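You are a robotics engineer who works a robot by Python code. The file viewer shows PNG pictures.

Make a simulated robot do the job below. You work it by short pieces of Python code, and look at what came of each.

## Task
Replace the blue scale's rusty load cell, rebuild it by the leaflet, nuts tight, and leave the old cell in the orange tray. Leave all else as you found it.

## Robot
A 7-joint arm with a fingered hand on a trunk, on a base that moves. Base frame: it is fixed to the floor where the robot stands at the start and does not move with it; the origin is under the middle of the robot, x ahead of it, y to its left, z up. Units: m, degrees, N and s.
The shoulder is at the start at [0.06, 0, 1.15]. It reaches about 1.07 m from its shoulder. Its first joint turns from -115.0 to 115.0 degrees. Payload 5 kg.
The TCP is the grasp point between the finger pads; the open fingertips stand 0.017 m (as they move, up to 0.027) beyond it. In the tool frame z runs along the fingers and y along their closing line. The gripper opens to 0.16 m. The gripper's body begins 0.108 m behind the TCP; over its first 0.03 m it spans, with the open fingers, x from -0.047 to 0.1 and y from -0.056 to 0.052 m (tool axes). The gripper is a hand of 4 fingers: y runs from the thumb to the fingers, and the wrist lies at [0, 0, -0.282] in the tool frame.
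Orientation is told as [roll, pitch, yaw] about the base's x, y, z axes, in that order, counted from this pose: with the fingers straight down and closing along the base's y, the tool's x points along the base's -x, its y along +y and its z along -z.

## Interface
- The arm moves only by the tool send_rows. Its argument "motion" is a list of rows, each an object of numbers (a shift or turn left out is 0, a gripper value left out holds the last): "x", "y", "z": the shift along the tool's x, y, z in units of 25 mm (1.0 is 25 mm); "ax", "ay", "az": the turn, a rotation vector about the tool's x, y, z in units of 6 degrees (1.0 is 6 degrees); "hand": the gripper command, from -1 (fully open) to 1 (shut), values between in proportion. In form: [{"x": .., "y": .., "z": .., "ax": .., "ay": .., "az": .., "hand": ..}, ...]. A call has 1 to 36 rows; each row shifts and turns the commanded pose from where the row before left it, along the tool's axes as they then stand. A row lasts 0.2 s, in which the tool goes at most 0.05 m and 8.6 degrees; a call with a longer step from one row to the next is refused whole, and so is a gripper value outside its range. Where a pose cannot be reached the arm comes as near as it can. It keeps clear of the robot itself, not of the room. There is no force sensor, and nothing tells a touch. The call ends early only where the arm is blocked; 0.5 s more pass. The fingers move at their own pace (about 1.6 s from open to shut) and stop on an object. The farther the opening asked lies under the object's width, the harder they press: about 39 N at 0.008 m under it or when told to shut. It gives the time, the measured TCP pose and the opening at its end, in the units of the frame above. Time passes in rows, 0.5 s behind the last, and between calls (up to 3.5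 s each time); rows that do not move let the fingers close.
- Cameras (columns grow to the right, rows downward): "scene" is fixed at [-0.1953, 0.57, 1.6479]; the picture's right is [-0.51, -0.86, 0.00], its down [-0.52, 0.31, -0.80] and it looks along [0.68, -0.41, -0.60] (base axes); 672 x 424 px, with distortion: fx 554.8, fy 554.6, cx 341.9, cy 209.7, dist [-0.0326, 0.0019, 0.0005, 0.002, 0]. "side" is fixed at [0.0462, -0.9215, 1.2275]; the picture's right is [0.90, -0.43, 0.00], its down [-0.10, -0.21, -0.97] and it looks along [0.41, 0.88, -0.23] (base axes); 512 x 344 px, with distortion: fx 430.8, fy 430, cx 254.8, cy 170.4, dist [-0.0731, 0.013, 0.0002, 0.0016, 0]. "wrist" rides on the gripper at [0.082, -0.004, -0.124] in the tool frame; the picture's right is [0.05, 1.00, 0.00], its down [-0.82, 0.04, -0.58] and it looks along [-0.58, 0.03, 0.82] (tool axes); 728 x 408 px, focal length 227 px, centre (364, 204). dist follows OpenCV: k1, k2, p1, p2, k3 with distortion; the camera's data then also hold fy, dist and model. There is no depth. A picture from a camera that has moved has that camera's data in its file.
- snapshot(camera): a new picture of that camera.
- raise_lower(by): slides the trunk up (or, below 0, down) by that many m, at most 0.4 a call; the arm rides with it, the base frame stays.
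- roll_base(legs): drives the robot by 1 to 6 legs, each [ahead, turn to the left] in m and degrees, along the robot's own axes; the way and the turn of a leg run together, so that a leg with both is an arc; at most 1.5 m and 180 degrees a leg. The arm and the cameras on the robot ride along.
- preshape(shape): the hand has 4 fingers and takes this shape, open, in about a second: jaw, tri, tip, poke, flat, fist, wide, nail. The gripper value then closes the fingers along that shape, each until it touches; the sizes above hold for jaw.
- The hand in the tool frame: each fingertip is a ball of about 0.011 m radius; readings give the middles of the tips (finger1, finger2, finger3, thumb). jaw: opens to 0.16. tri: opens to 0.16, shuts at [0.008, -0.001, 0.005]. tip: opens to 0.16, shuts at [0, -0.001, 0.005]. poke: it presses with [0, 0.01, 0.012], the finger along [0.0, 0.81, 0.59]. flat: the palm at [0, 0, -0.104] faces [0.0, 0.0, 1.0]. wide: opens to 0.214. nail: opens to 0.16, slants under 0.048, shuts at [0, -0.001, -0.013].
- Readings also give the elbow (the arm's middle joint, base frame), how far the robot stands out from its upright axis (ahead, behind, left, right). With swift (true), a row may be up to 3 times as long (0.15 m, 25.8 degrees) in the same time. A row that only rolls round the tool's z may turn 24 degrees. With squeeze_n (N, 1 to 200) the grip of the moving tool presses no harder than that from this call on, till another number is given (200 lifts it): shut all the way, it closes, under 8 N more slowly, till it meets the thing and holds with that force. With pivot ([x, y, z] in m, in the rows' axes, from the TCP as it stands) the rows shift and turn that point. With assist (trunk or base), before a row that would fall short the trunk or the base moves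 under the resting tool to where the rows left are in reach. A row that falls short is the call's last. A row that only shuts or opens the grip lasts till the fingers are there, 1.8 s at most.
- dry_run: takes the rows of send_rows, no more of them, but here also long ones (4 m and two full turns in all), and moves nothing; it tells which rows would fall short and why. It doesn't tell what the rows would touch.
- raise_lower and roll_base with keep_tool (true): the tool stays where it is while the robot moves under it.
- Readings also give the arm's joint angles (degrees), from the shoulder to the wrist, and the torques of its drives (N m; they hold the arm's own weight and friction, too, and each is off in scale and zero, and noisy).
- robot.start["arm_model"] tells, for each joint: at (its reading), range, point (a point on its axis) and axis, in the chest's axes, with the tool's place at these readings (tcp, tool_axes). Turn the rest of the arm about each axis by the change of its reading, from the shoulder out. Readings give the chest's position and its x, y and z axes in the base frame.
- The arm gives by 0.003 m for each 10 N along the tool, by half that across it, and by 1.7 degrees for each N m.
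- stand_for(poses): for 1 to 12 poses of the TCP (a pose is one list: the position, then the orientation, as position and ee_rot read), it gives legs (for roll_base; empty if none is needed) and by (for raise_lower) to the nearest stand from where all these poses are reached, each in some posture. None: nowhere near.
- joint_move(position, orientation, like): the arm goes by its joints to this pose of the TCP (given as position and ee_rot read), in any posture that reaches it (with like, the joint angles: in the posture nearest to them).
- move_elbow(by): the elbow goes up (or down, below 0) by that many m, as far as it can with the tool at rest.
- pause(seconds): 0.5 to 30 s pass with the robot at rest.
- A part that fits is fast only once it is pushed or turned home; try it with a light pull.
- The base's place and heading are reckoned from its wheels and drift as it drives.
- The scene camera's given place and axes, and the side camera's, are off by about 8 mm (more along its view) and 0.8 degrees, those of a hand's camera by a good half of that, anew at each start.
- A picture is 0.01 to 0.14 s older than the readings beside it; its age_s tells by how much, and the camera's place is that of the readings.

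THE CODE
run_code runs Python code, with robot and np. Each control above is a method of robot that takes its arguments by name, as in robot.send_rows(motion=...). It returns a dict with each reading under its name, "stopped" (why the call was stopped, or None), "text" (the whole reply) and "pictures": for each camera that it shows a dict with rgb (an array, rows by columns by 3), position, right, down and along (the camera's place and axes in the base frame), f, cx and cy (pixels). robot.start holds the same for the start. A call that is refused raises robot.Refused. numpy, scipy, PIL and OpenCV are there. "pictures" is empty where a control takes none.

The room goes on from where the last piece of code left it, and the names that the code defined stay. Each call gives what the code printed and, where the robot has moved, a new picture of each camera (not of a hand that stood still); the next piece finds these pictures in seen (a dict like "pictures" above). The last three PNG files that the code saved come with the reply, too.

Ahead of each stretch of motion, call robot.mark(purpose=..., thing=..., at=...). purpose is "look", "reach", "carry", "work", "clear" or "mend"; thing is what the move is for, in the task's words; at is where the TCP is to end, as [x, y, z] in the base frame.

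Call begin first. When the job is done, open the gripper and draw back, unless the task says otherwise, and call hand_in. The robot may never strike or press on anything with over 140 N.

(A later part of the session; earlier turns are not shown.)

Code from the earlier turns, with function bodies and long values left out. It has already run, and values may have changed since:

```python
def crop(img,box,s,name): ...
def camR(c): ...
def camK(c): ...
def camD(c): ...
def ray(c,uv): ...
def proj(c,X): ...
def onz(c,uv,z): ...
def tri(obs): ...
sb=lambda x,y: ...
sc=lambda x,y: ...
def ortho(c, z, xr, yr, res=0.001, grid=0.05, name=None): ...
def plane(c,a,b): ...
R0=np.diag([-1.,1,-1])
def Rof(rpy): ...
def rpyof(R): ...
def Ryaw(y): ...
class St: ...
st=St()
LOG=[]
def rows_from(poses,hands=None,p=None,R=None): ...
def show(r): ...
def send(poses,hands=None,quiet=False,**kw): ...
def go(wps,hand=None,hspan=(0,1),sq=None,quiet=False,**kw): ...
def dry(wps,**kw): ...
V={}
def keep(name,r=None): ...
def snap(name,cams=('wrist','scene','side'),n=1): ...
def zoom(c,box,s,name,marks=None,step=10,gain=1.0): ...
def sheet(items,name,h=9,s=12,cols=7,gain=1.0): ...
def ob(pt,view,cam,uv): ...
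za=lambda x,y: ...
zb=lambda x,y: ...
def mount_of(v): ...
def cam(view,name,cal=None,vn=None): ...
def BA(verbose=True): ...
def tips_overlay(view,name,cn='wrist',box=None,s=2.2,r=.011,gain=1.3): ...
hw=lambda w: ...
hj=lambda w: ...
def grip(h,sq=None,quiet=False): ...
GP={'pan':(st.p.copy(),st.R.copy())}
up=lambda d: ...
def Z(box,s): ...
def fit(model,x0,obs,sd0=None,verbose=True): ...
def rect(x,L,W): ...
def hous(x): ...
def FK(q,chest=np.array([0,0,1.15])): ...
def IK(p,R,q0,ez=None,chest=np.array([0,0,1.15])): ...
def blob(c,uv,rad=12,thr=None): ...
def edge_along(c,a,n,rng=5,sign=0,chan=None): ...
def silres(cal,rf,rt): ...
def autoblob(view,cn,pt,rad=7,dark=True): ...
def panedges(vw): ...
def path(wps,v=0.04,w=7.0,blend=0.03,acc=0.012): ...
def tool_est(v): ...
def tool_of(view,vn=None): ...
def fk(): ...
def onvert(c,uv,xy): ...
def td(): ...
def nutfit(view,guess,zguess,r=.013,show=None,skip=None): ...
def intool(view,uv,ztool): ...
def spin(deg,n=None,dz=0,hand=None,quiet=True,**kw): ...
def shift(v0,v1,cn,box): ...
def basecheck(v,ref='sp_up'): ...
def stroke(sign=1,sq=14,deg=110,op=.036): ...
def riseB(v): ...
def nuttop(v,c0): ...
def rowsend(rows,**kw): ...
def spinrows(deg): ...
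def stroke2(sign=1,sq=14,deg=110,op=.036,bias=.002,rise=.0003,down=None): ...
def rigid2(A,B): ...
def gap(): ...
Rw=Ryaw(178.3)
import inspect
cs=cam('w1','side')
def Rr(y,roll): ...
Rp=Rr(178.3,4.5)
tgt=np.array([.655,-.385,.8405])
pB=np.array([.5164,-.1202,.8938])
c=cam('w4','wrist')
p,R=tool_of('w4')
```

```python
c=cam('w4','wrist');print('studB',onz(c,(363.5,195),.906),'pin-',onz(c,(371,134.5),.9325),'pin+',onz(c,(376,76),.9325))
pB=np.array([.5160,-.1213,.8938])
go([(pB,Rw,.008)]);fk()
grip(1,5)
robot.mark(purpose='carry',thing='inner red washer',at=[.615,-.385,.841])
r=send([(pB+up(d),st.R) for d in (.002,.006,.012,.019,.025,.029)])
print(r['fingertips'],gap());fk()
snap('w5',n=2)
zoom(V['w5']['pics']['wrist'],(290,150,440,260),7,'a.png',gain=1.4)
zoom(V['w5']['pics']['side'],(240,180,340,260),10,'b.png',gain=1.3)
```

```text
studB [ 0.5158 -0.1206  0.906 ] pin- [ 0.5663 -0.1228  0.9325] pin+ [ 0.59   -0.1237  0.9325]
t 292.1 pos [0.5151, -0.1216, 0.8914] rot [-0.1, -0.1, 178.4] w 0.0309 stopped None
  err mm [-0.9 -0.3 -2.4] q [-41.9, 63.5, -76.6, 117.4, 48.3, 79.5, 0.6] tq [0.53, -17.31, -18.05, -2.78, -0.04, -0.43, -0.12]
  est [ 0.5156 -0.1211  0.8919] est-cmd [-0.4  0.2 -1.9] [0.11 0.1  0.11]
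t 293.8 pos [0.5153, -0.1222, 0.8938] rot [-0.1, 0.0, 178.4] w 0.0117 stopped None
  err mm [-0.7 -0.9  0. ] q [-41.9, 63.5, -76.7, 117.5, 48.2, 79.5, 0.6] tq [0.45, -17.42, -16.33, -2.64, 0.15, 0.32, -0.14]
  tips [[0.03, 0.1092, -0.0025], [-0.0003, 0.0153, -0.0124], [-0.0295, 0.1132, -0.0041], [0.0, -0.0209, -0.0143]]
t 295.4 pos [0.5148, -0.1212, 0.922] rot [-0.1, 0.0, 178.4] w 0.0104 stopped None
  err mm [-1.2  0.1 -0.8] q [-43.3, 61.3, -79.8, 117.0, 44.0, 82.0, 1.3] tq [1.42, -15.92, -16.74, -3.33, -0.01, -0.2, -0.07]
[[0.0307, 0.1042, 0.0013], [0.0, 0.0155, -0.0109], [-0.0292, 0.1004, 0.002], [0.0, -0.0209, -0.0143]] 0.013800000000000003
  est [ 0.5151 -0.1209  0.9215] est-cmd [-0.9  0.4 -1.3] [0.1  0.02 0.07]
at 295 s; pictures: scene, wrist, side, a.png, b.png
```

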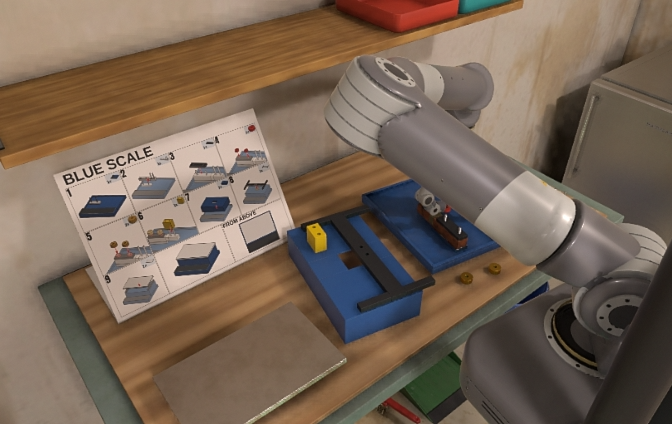

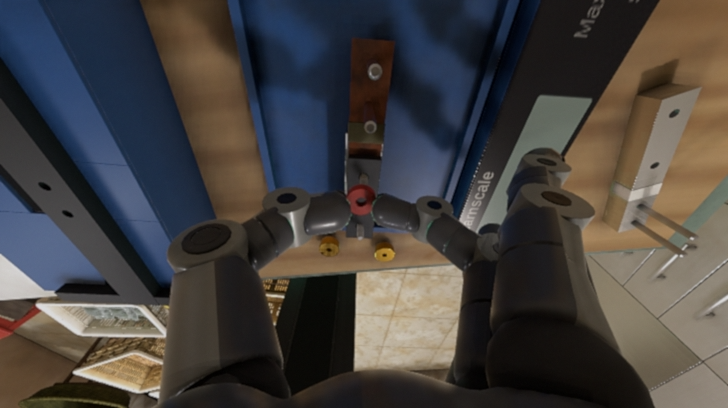

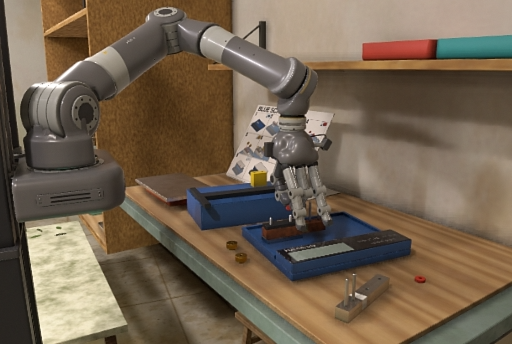

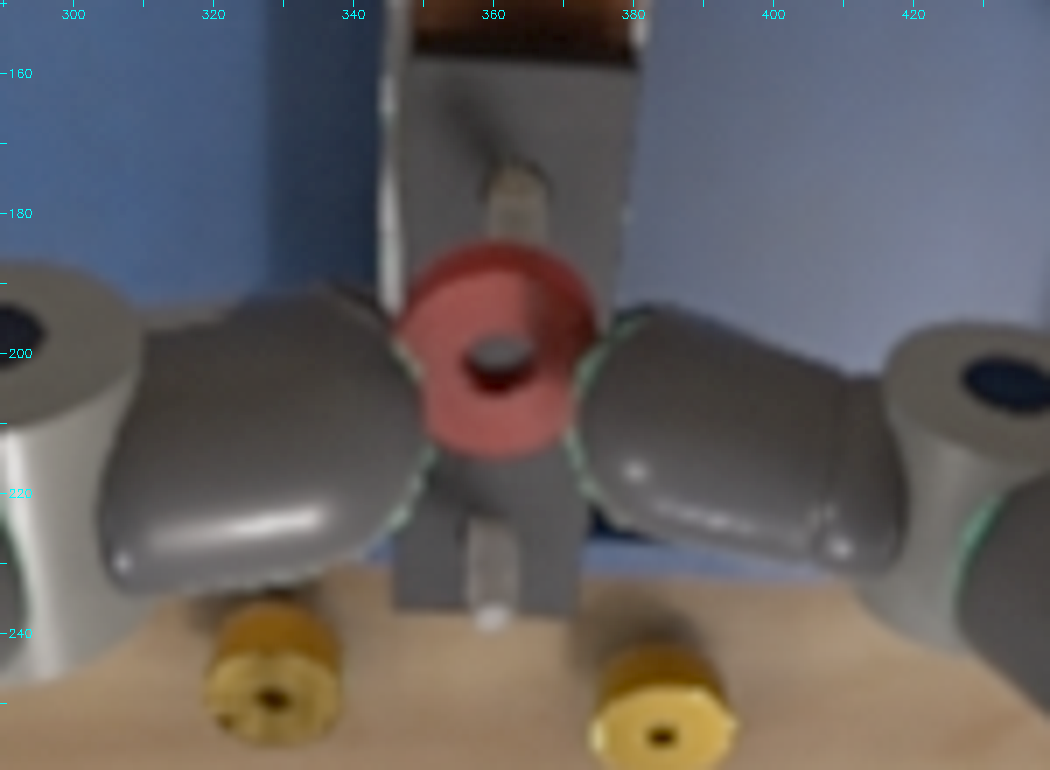

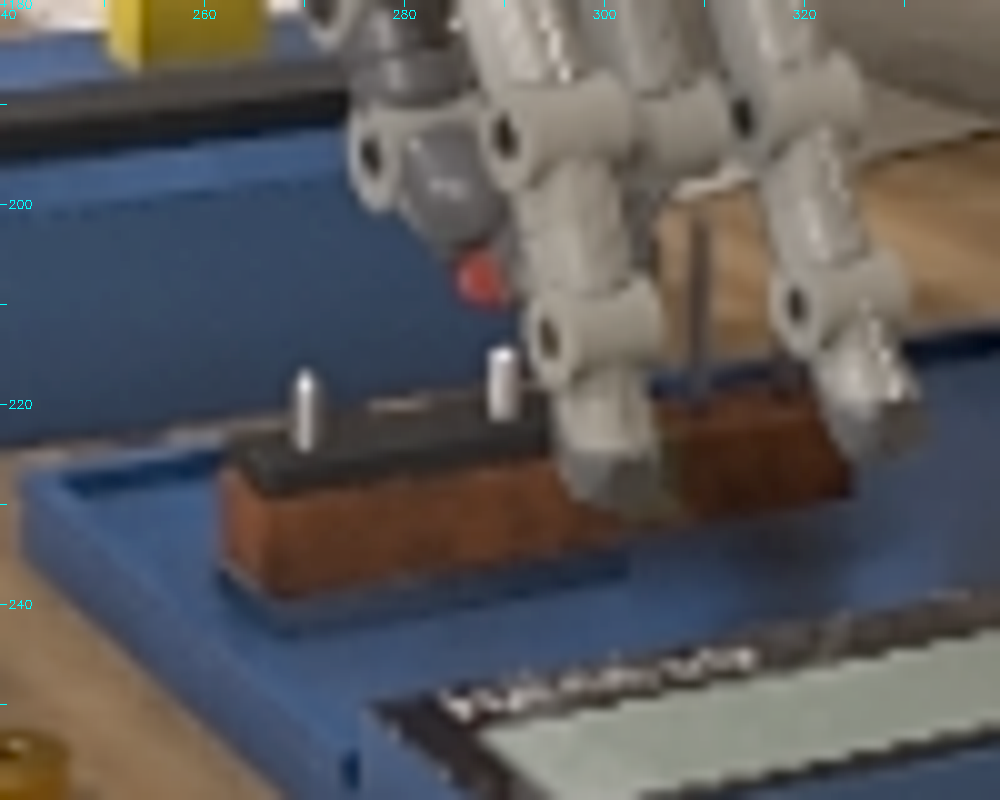

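```python
tgt=np.array([.617,-.385,.8410])
go([((.525,-.18,.932),Rw),((.605,-.365,.915),Rp),(tgt+up(.03),Rp,.025),(tgt+up(.006),Rp,.010),(tgt,Rp,.004)],v=.04);fk()
grip(hj(.031),quiet=True)
snap('w6')
pc=np.array([.529,-.1205,.8815])
robot.mark(purpose='reach',thing='rusty load cell',at=pc.tolist())
Rc=Ryaw(177.6)
go([(tgt+up(.035),Rp,.02),((.60,-.345,.93),Rw),(pc+[0,-.02,.085],Rc)],v=.04);fk()
r=robot.preshape(shape='jaw');st.last=r;st.hand=-1;LOG.append(r)
snap('w7',n=2)
c=cam('w7','wrist')
zoom(c,(280,40,460,240),5,'a.png',gain=1.4,marks=proj(c,[(.5160,-.1208,.906),(.466,-.1188,.906),(.5665,-.1228,.9325),(.5915,-.1238,.9325)]))
zoom(V['w7']['pics']['side'],(370,230,490,310),9,'b.png',gain=1.3)
```

```text
t 298.7 pos [0.6175, -0.3851, 0.8391] rot [4.3, 0.1, 178.2] w 0.0108 stopped None
  err mm [ 0.5 -0.1 -1.9] q [-2.0, 77.8, -69.4, 75.2, 46.8, 82.8, 0.0] tq [0.07, -25.51, -19.1, -2.3, 0.07, -0.58, -0.13]
  est [ 0.6172 -0.3849  0.8388] est-cmd [ 0.2  0.1 -2.2] [ 0.21 -0.11 -0.04]
t 303.3 pos [0.5276, -0.1412, 0.9632] rot [0.0, 0.1, 177.3] w 0.0314 stopped None
  err mm [-1.4 -0.7 -3.3] q [-41.0, 58.5, -82.5, 112.6, 37.5, 86.0, 2.6] tq [1.2, -16.89, -16.98, -4.04, -0.03, -0.15, -0.13]
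  est [ 0.5278 -0.1409  0.9632] est-cmd [-1.2 -0.4 -3.3] [ 0.02 -0.03 -0.31]
at 304 s; pictures: scene, wrist, side, a.png, b.png
```

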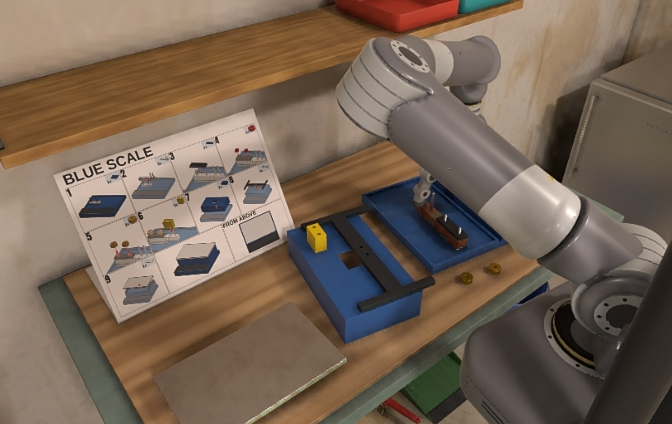

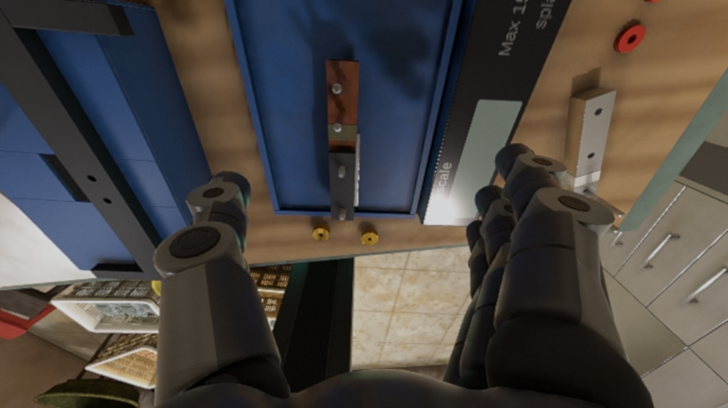

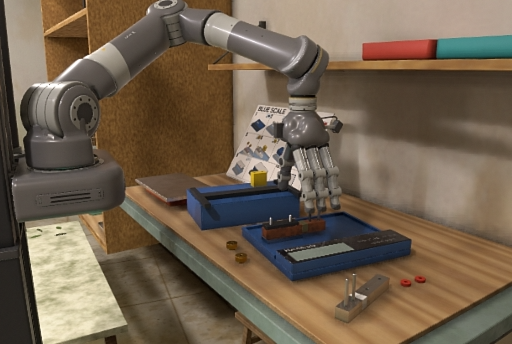

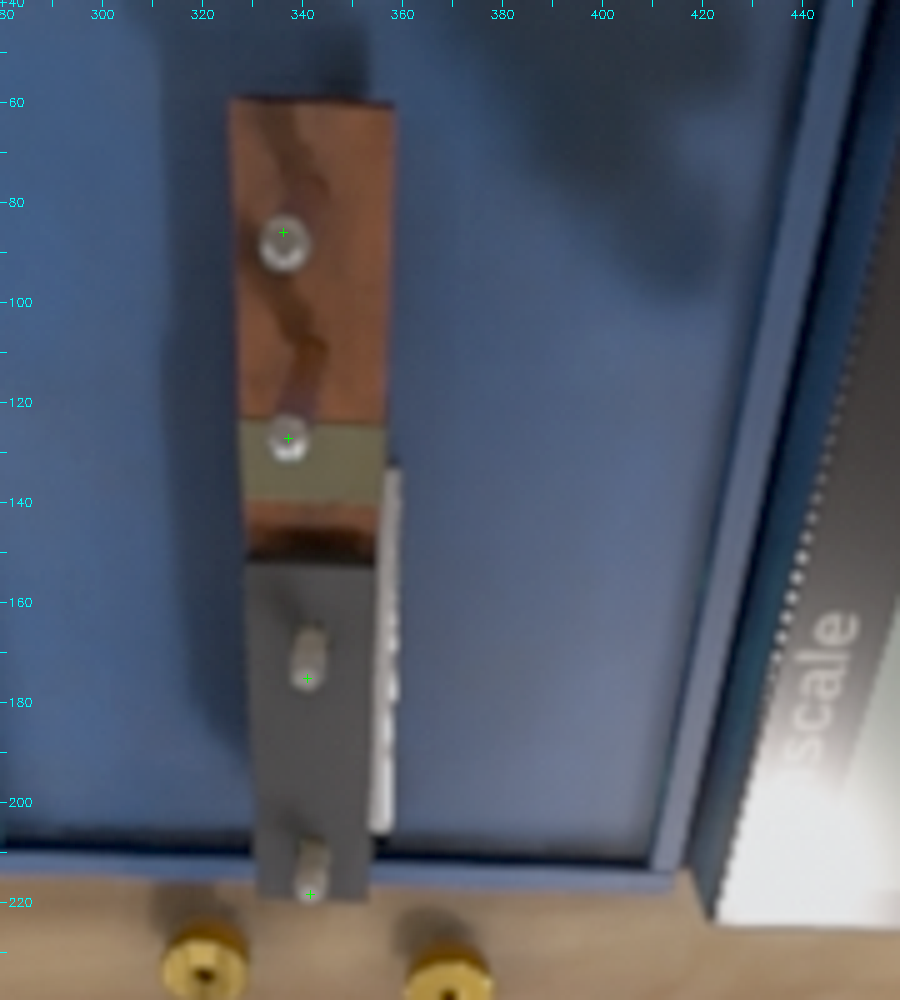

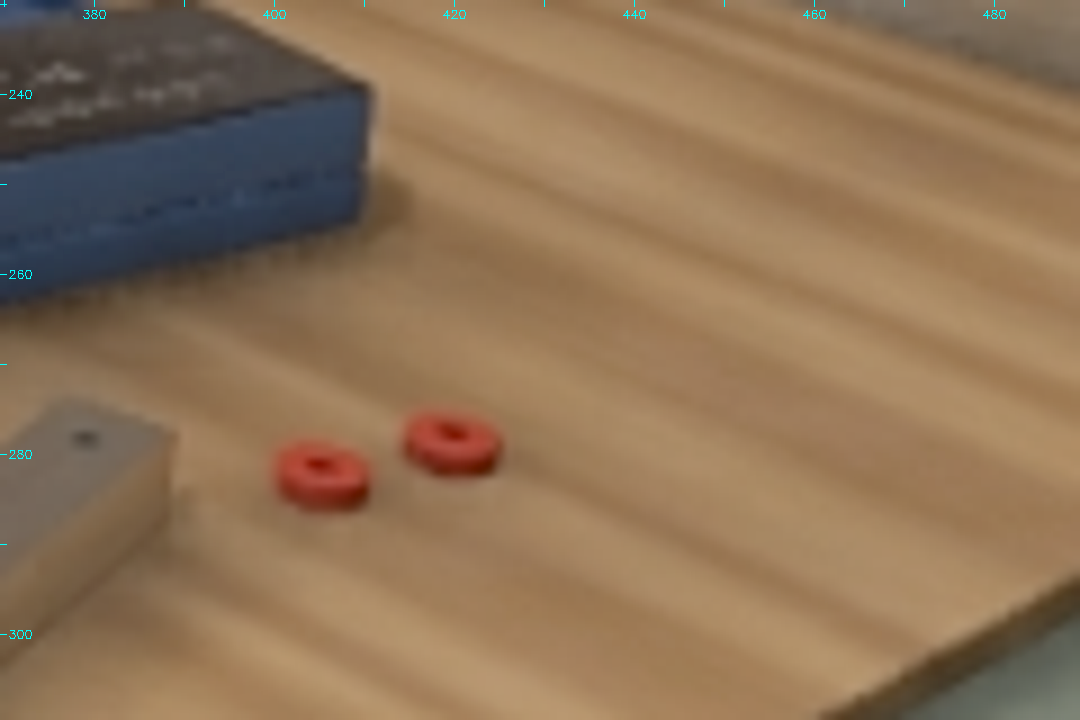

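```python
pc=np.array([.529,-.1208,.8818])
go([(pc+up(.05),Rc,.015),(pc,Rc,.012)],hand=hj(.044),hspan=(0,.6),sq=20,v=.015);fk();print(st.last['fingertips'])
snap('c0',n=2)
tips_overlay('c0','a.png',box=(240,0,490,300),s=3.4)
zoom(V['c0']['pics']['side'],(240,180,340,260),10,'b.png',gain=1.3)
```

```text
t 306.2 pos [0.5296, -0.1221, 0.8804] rot [-0.1, 0.0, 177.3] w 0.054 stopped None
  err mm [ 0.6 -1.3 -1.4] q [-41.0, 65.9, -75.7, 115.2, 49.9, 80.4, 2.1] tq [0.33, -18.3, -18.29, -2.68, 0.1, -0.27, -0.18]
  est [ 0.5291 -0.121   0.8796] est-cmd [ 0.1 -0.2 -2.2] [ 0.12  0.03 -0.32]
[[0.0305, 0.0341, 0.0063], [-0.0005, 0.0346, 0.0062], [-0.0296, 0.0341, 0.0068], [-0.0002, -0.0442, 0.0038]]
at 306 s; pictures: scene, wrist, side, a.png, b.png
```

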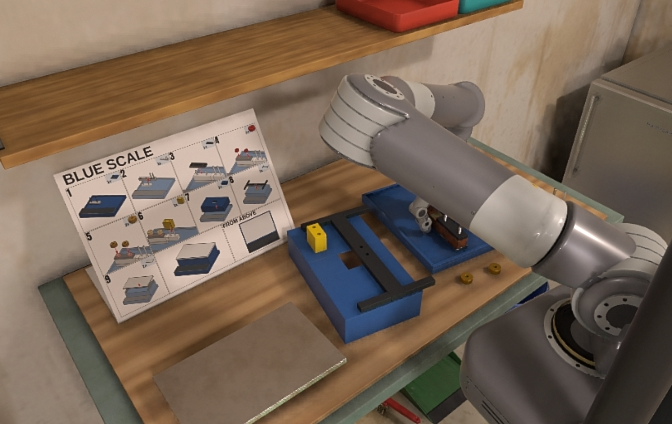

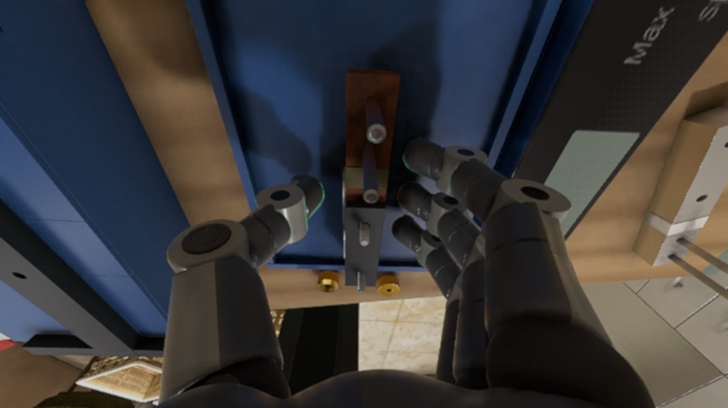

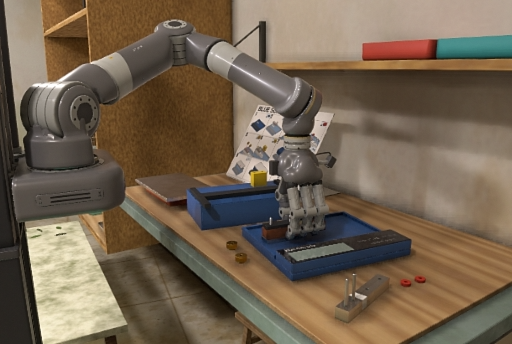

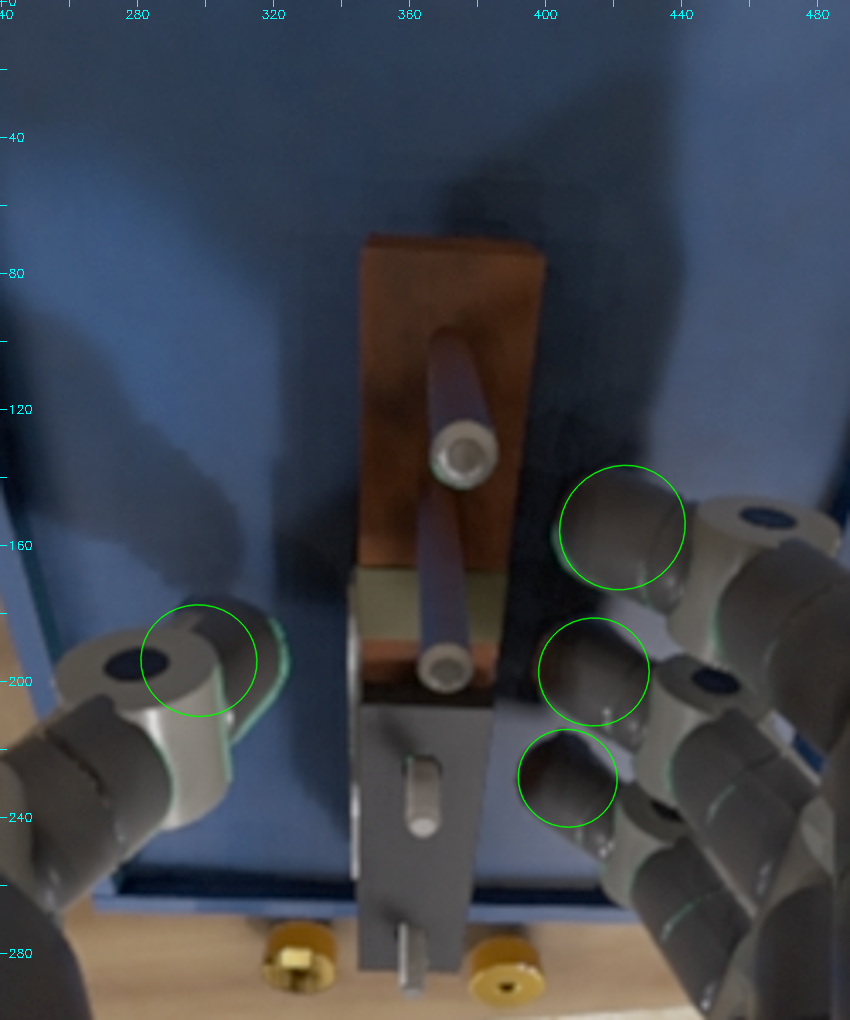

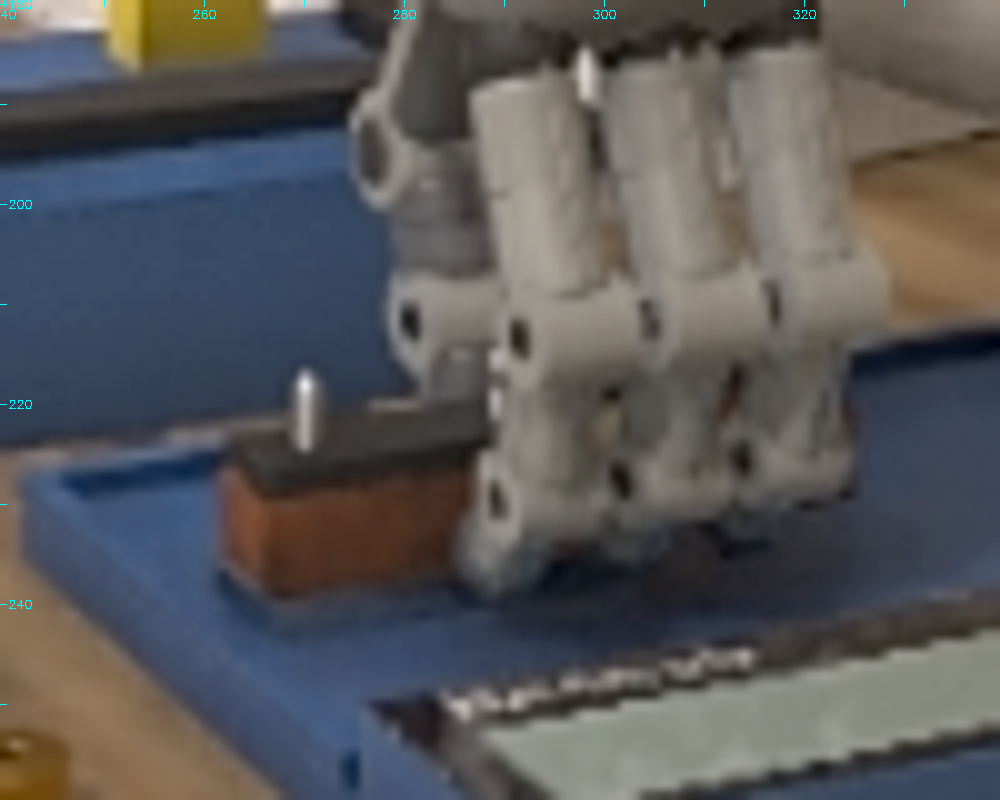

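```python
grip(1,20);fk()
snap('c1',n=2)
GP['old']=(st.p.copy(),st.R.copy())
robot.mark(purpose='carry',thing='rusty load cell',at=[.575,.375,.85])
r=send([(pc+up(d),st.R) for d in (.001,.003,.006,.009,.012)]);fk();print(r['fingertips'])
snap('c2',n=2)
tips_overlay('c2','a.png',box=(240,0,490,300),s=3.4)
zoom(V['c2']['pics']['side'],(240,180,340,260),10,'b.png',gain=1.3)
basecheck('c2','w7')
```

```text
t 308.1 pos [0.5297, -0.1222, 0.8803] rot [0.0, 0.1, 177.3] w 0.0232 stopped None
  err mm [ 0.7 -1.4 -1.5] q [-41.0, 65.9, -75.7, 115.2, 49.9, 80.3, 2.1] tq [0.74, -17.23, -17.75, -2.37, 0.2, 0.03, -0.02]
  tips [[0.0299, 0.0197, 0.0056], [-0.0003, 0.0204, 0.0054], [-0.0297, 0.0202, 0.0059], [-0.0002, -0.0233, 0.0027]]
  est [ 0.5293 -0.1213  0.8795] est-cmd [ 0.3 -0.5 -2.3] [ 0.03 -0.02 -0.29]
t 309.4 pos [0.5285, -0.1223, 0.8924] rot [0.0, 0.1, 177.3] w 0.0225 stopped None
  err mm [-0.5 -1.5 -1.4] q [-41.4, 64.7, -76.8, 115.1, 48.2, 80.9, 2.4] tq [0.75, -17.85, -18.21, -3.33, 0.01, -0.08, -0.1]
  est [ 0.529  -0.1216  0.8921] est-cmd [ 0.  -0.8 -1.7] [-0.01 -0.1  -0.26]
[[0.0302, 0.0185, 0.0056], [0.0004, 0.0195, 0.0067], [-0.0297, 0.0202, 0.0059], [-0.0002, -0.0233, 0.0027]]
  base shift px side (array([0.03, 0.01]), 0.991) (array([-0.06, -0.04]), 0.995) scene (array([-0.03,  0.  ]), 0.997)
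at 309 s; pictures: scene, wrist, side, a.png, b.png
```

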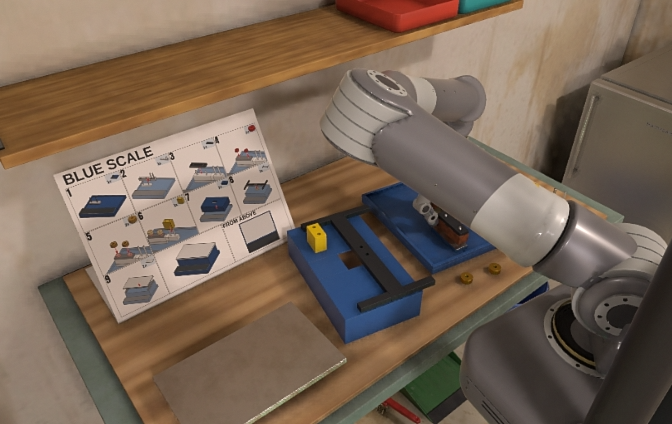

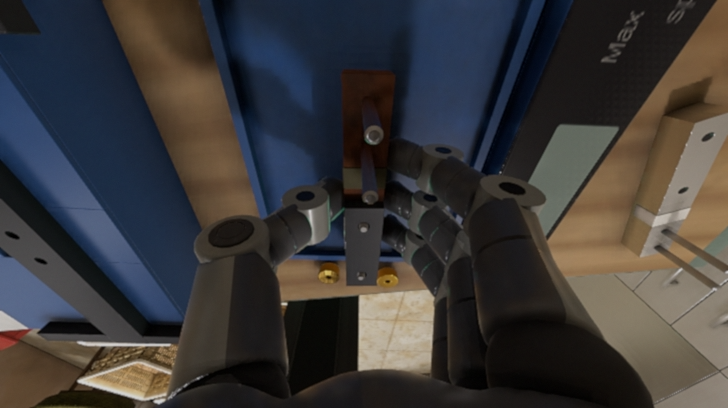

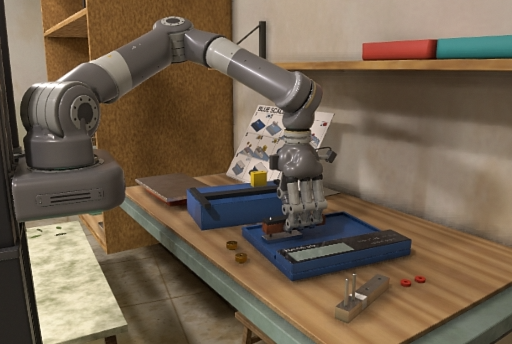

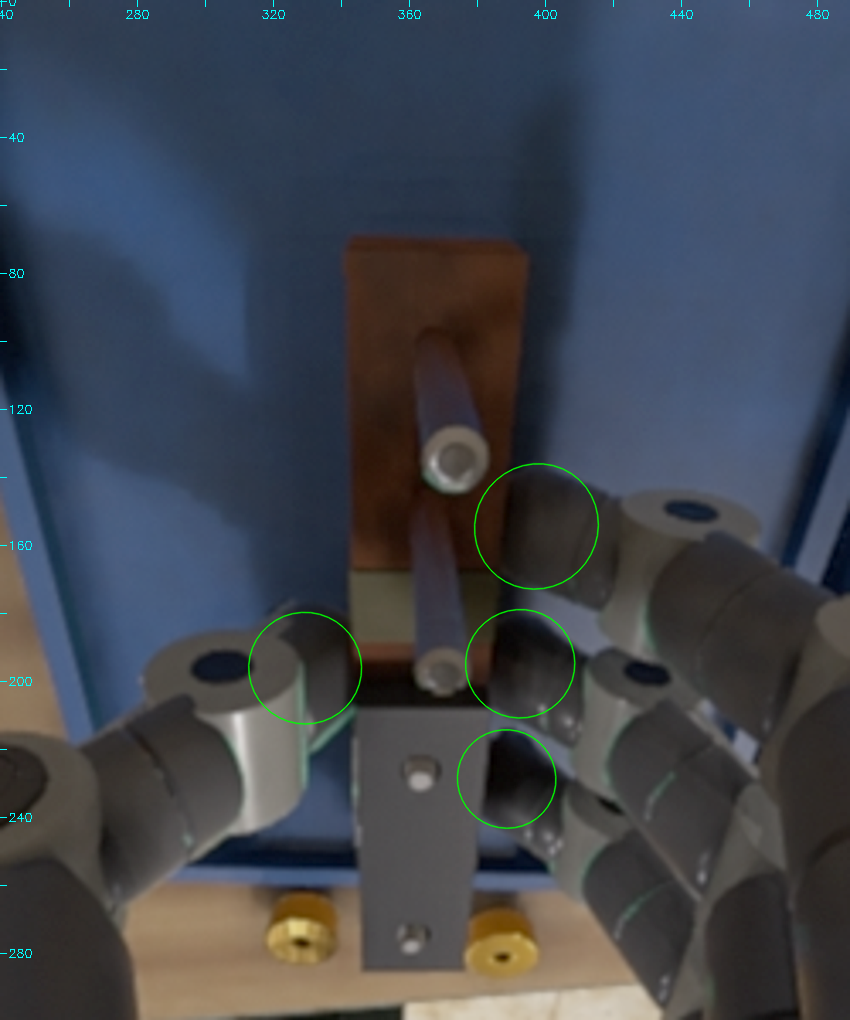

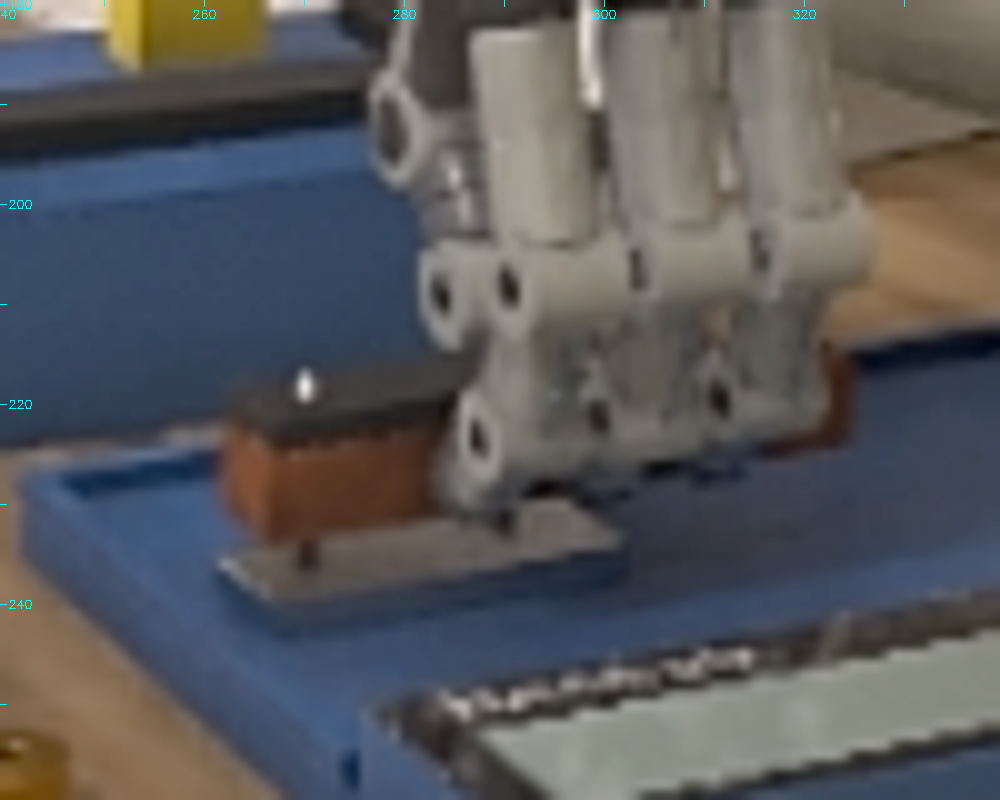

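```python
po=np.array([.570,.378,.8525])
wps=[(pc+up(.052),Rc,.008),(pc+[0,.01,.10],Rc,.025),((.53,.30,.985),Rc,.04),(po+up(.06),Rc,.03),(po+up(.008),Rc,.012)]
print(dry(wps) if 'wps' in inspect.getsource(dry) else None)
```

```text
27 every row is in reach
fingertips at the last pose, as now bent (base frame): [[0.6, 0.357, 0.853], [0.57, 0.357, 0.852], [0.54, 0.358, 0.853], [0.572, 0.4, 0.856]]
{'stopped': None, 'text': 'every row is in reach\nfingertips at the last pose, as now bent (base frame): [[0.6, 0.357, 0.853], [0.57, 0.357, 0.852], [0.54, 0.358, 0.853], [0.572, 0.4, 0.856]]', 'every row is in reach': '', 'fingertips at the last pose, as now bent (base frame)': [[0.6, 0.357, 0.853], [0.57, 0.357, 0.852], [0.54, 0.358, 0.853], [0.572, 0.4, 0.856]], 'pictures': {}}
at 309 s; pictures: scene, wrist, side
```

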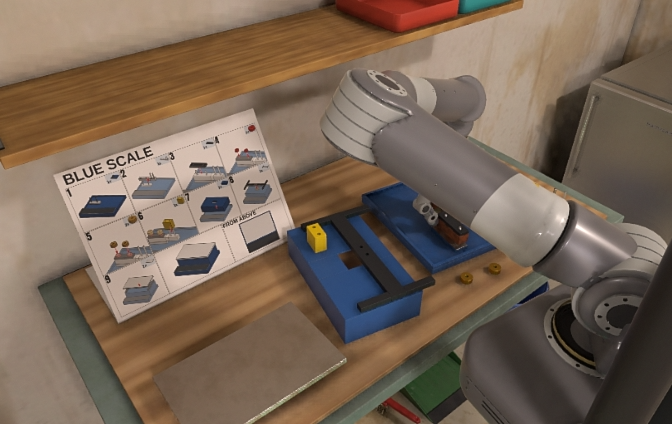

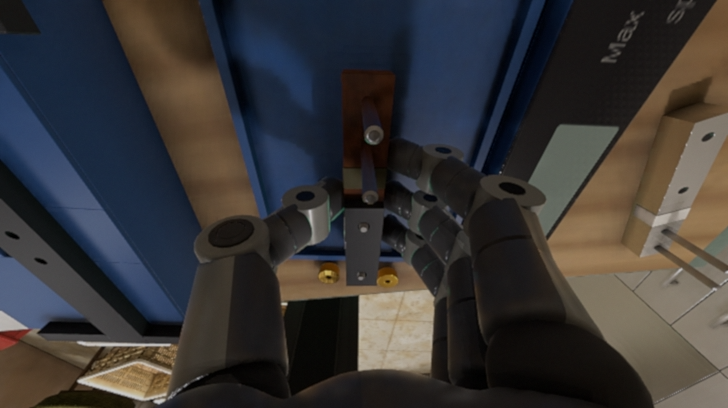

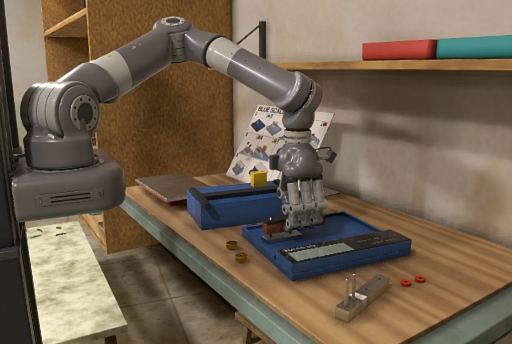

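```python
go(wps,v=.04);fk();print(st.last['fingertips'])
snap('c3',n=2)
tips_overlay('c3','a.png',box=(240,0,490,300),s=3.4)
zoom(V['c3']['pics']['scene'],(120,230,300,380),6,'b.png',gain=1.3)
zoom(V['c3']['pics']['side'],(240,190,340,260),10,'c.png',gain=1.3)
```

```text
t 315.2 pos [0.5705, 0.3774, 0.8579] rot [0.0, 0.0, 177.3] w 0.0224 stopped None
  err mm [ 0.5 -0.6 -2.6] q [-78.0, 84.4, -82.6, 83.3, 52.6, 100.4, 57.2] tq [1.06, -25.04, -22.12, -1.17, -0.02, -0.37, -0.12]
  est [0.5711 0.378  0.858 ] est-cmd [ 1.1  0.  -2.5] [ 0.02  0.03 -0.31]
[[0.0302, 0.0185, 0.0056], [0.0006, 0.0204, 0.0061], [-0.0297, 0.0202, 0.0059], [-0.0002, -0.0233, 0.0027]]
at 315 s; pictures: scene, wrist, side, a.png, b.png, c.png
```

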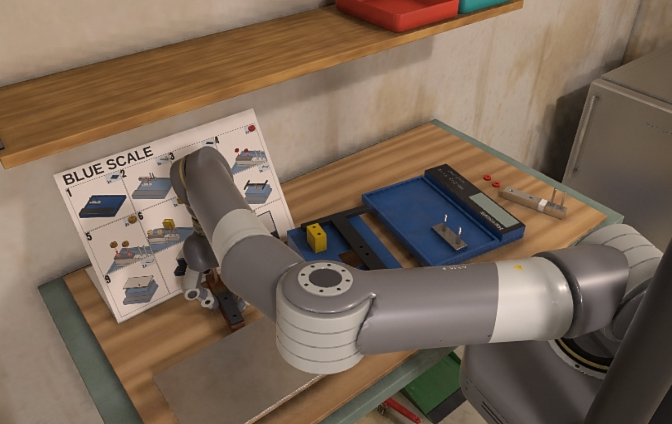

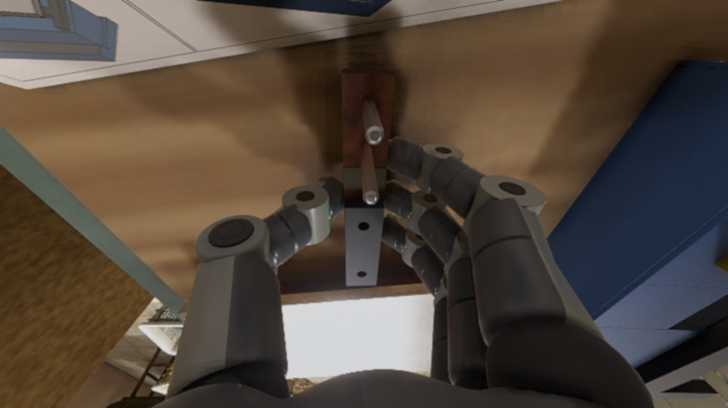

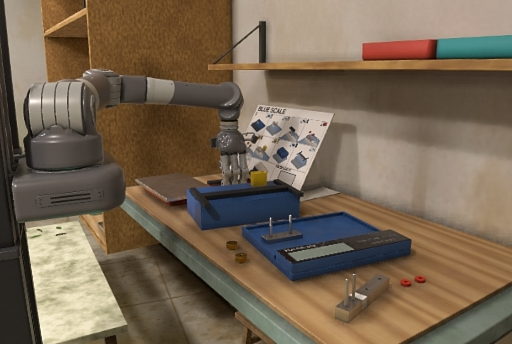

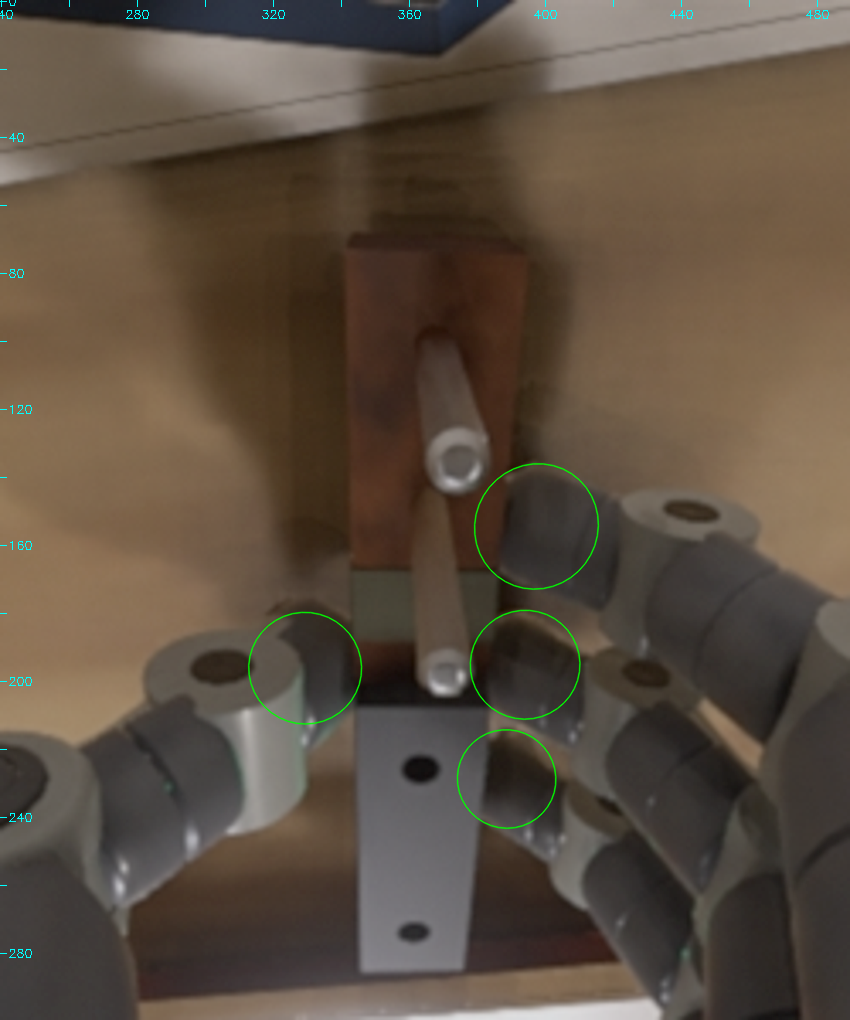

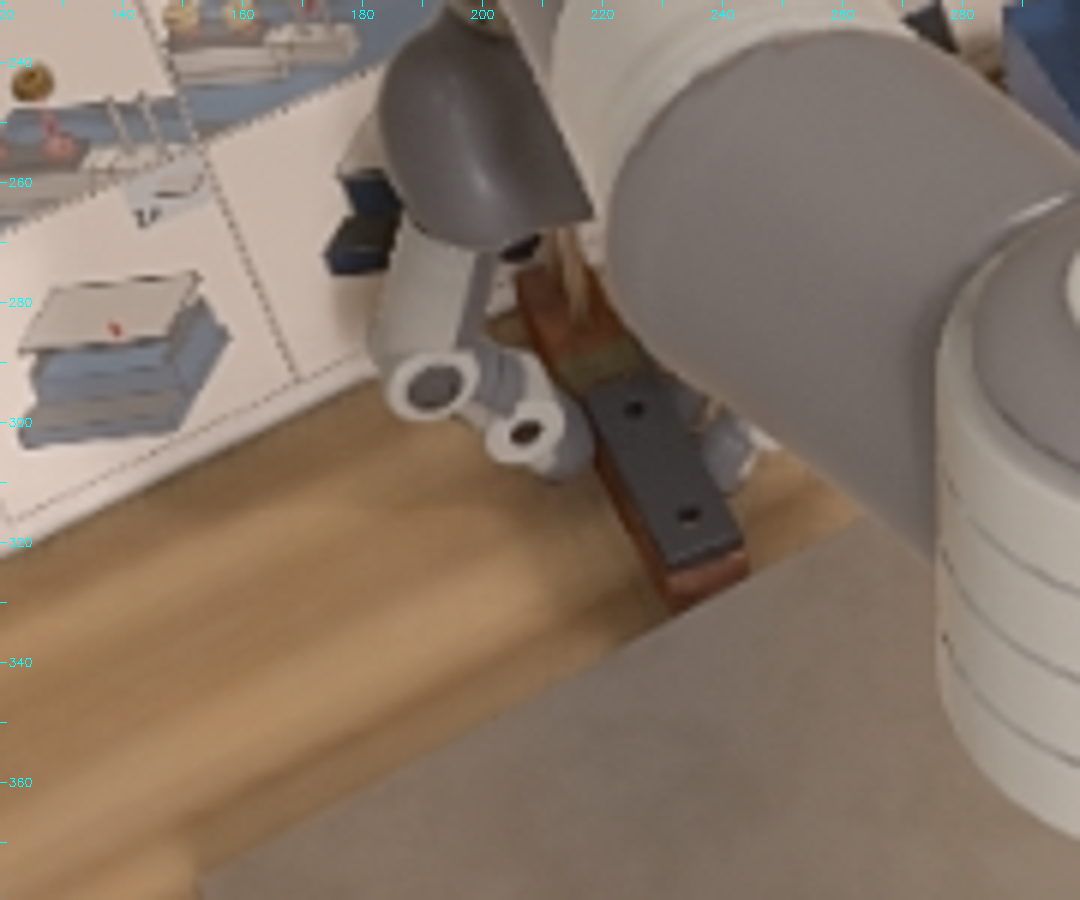

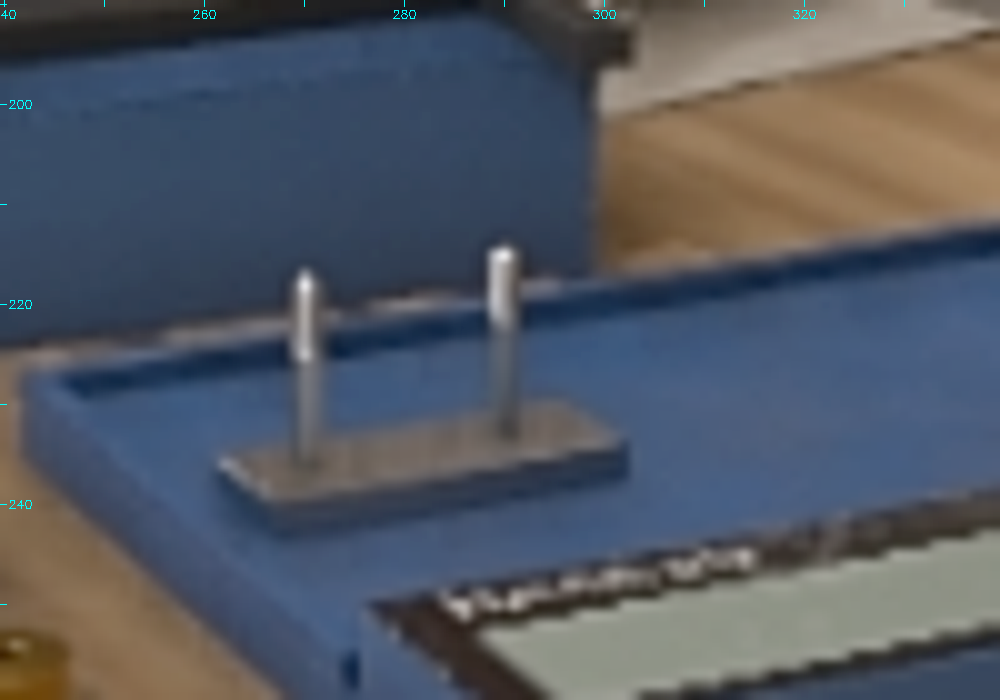

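```python
for r in LOG[::9]:
    print(round(r['clock']),np.round(r['position'],2),np.round(r['ee_rot']),'elbow',r['elbow'],r['joint angles'])
zoom(V['c3']['pics']['scene'],(470,160,590,240),9,'a.png',gain=1.3)
zoom(V['c3']['pics']['scene'],(410,200,490,265),12,'b.png',gain=1.3,marks=proj(cam('c3','scene'),[(.5160,-.1208,.906),(.466,-.1188,.906)]))
H=[(0.5135,-0.3954,.852),(0.5597,-0.3753,.852),(0.4449,-0.424,.9),(0.4672,-0.4148,.9)]
it=[]
for v,cn in (('c3','scene'),('c3','side'),('w2','wrist'),('w7','wrist'),('w5','wrist'),('w4','wrist')):
    c=cam(v,cn)
    for k,uv in enumerate(proj(c,H)): it.append((f'{v}{cn[:2]}{k}',c,uv))
sheet(it,'c.png',cols=8,h=8,s=10)
```

```text
5 [ 0.46 -0.21  1.06] [-0.  0. -4.] elbow [0.3688, 0.1744, 1.3104] [-36.0, 67.0, -103.6, 114.3, 26.8, 112.2, 155.2]
20 [ 0.58 -0.16  0.93] [ 5. -0. -3.] elbow [0.41, 0.1666, 1.1577] [-31.4, 89.6, -97.0, 102.6, 45.0, 127.0, 156.8]
34 [ 0.58 -0.12  0.93] [-2. -0. -3.] elbow [0.3832, 0.2146, 1.1193] [-39.4, 95.7, -102.1, 105.6, 46.4, 127.2, 162.2]
52 [ 0.58 -0.13  0.92] [ -1.   0. 176.] elbow [0.3526, 0.1532, 1.3589] [-34.1, 55.5, -68.6, 105.0, 37.6, 76.3, 15.9]
74 [0.5  0.13 0.9 ] [  8.  -0. 176.] elbow [0.1724, 0.3416, 1.3018] [-77.9, 66.1, -79.3, 116.1, 41.8, 79.2, 41.8]
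93 [ 0.52 -0.12  0.93] [ -0.   0. 121.] elbow [0.3389, 0.2175, 1.3107] [-44.4, 65.1, -84.0, 116.8, 43.9, 88.2, 55.1]
115 [ 0.52 -0.12  0.91] [   0.   -0. -128.] elbow [0.3054, 0.1285, 1.417] [-34.5, 43.2, -61.6, 117.1, 33.9, 60.2, -33.4]
166 [ 0.52 -0.12  0.92] [   0.    0. -129.] elbow [0.3074, 0.133, 1.4206] [-35.2, 43.2, -62.8, 117.1, 33.8, 61.0, -33.6]
190 [ 0.45 -0.1   0.91] [   0.   -0. -139.] elbow [0.2798, 0.1868, 1.4093] [-48.0, 46.2, -74.2, 129.9, 42.6, 62.5, -33.1]
223 [ 0.46 -0.12  0.91] [   0.   -0. -126.] elbow [0.2962, 0.1643, 1.4132] [-42.3, 45.3, -71.2, 126.1, 40.4, 62.0, -45.2]
267 [ 0.47 -0.12  0.92] [   0.    0. -127.] elbow [0.2932, 0.1689, 1.4101] [-43.5, 45.9, -73.1, 125.8, 39.9, 64.0, -45.2]
286 [ 0.65 -0.39  0.84] [  4.   0. 178.] elbow [0.4454, -0.0386, 1.2058] [0.5, 79.9, -69.5, 66.0, 44.9, 85.4, 5.1]
303 [ 0.53 -0.14  0.96] [  0.   0. 177.] elbow [0.3383, 0.1888, 1.3468] [-41.0, 58.5, -82.5, 112.6, 37.5, 86.0, 2.6]
at 315 s; pictures: a.png, b.png, c.png
```

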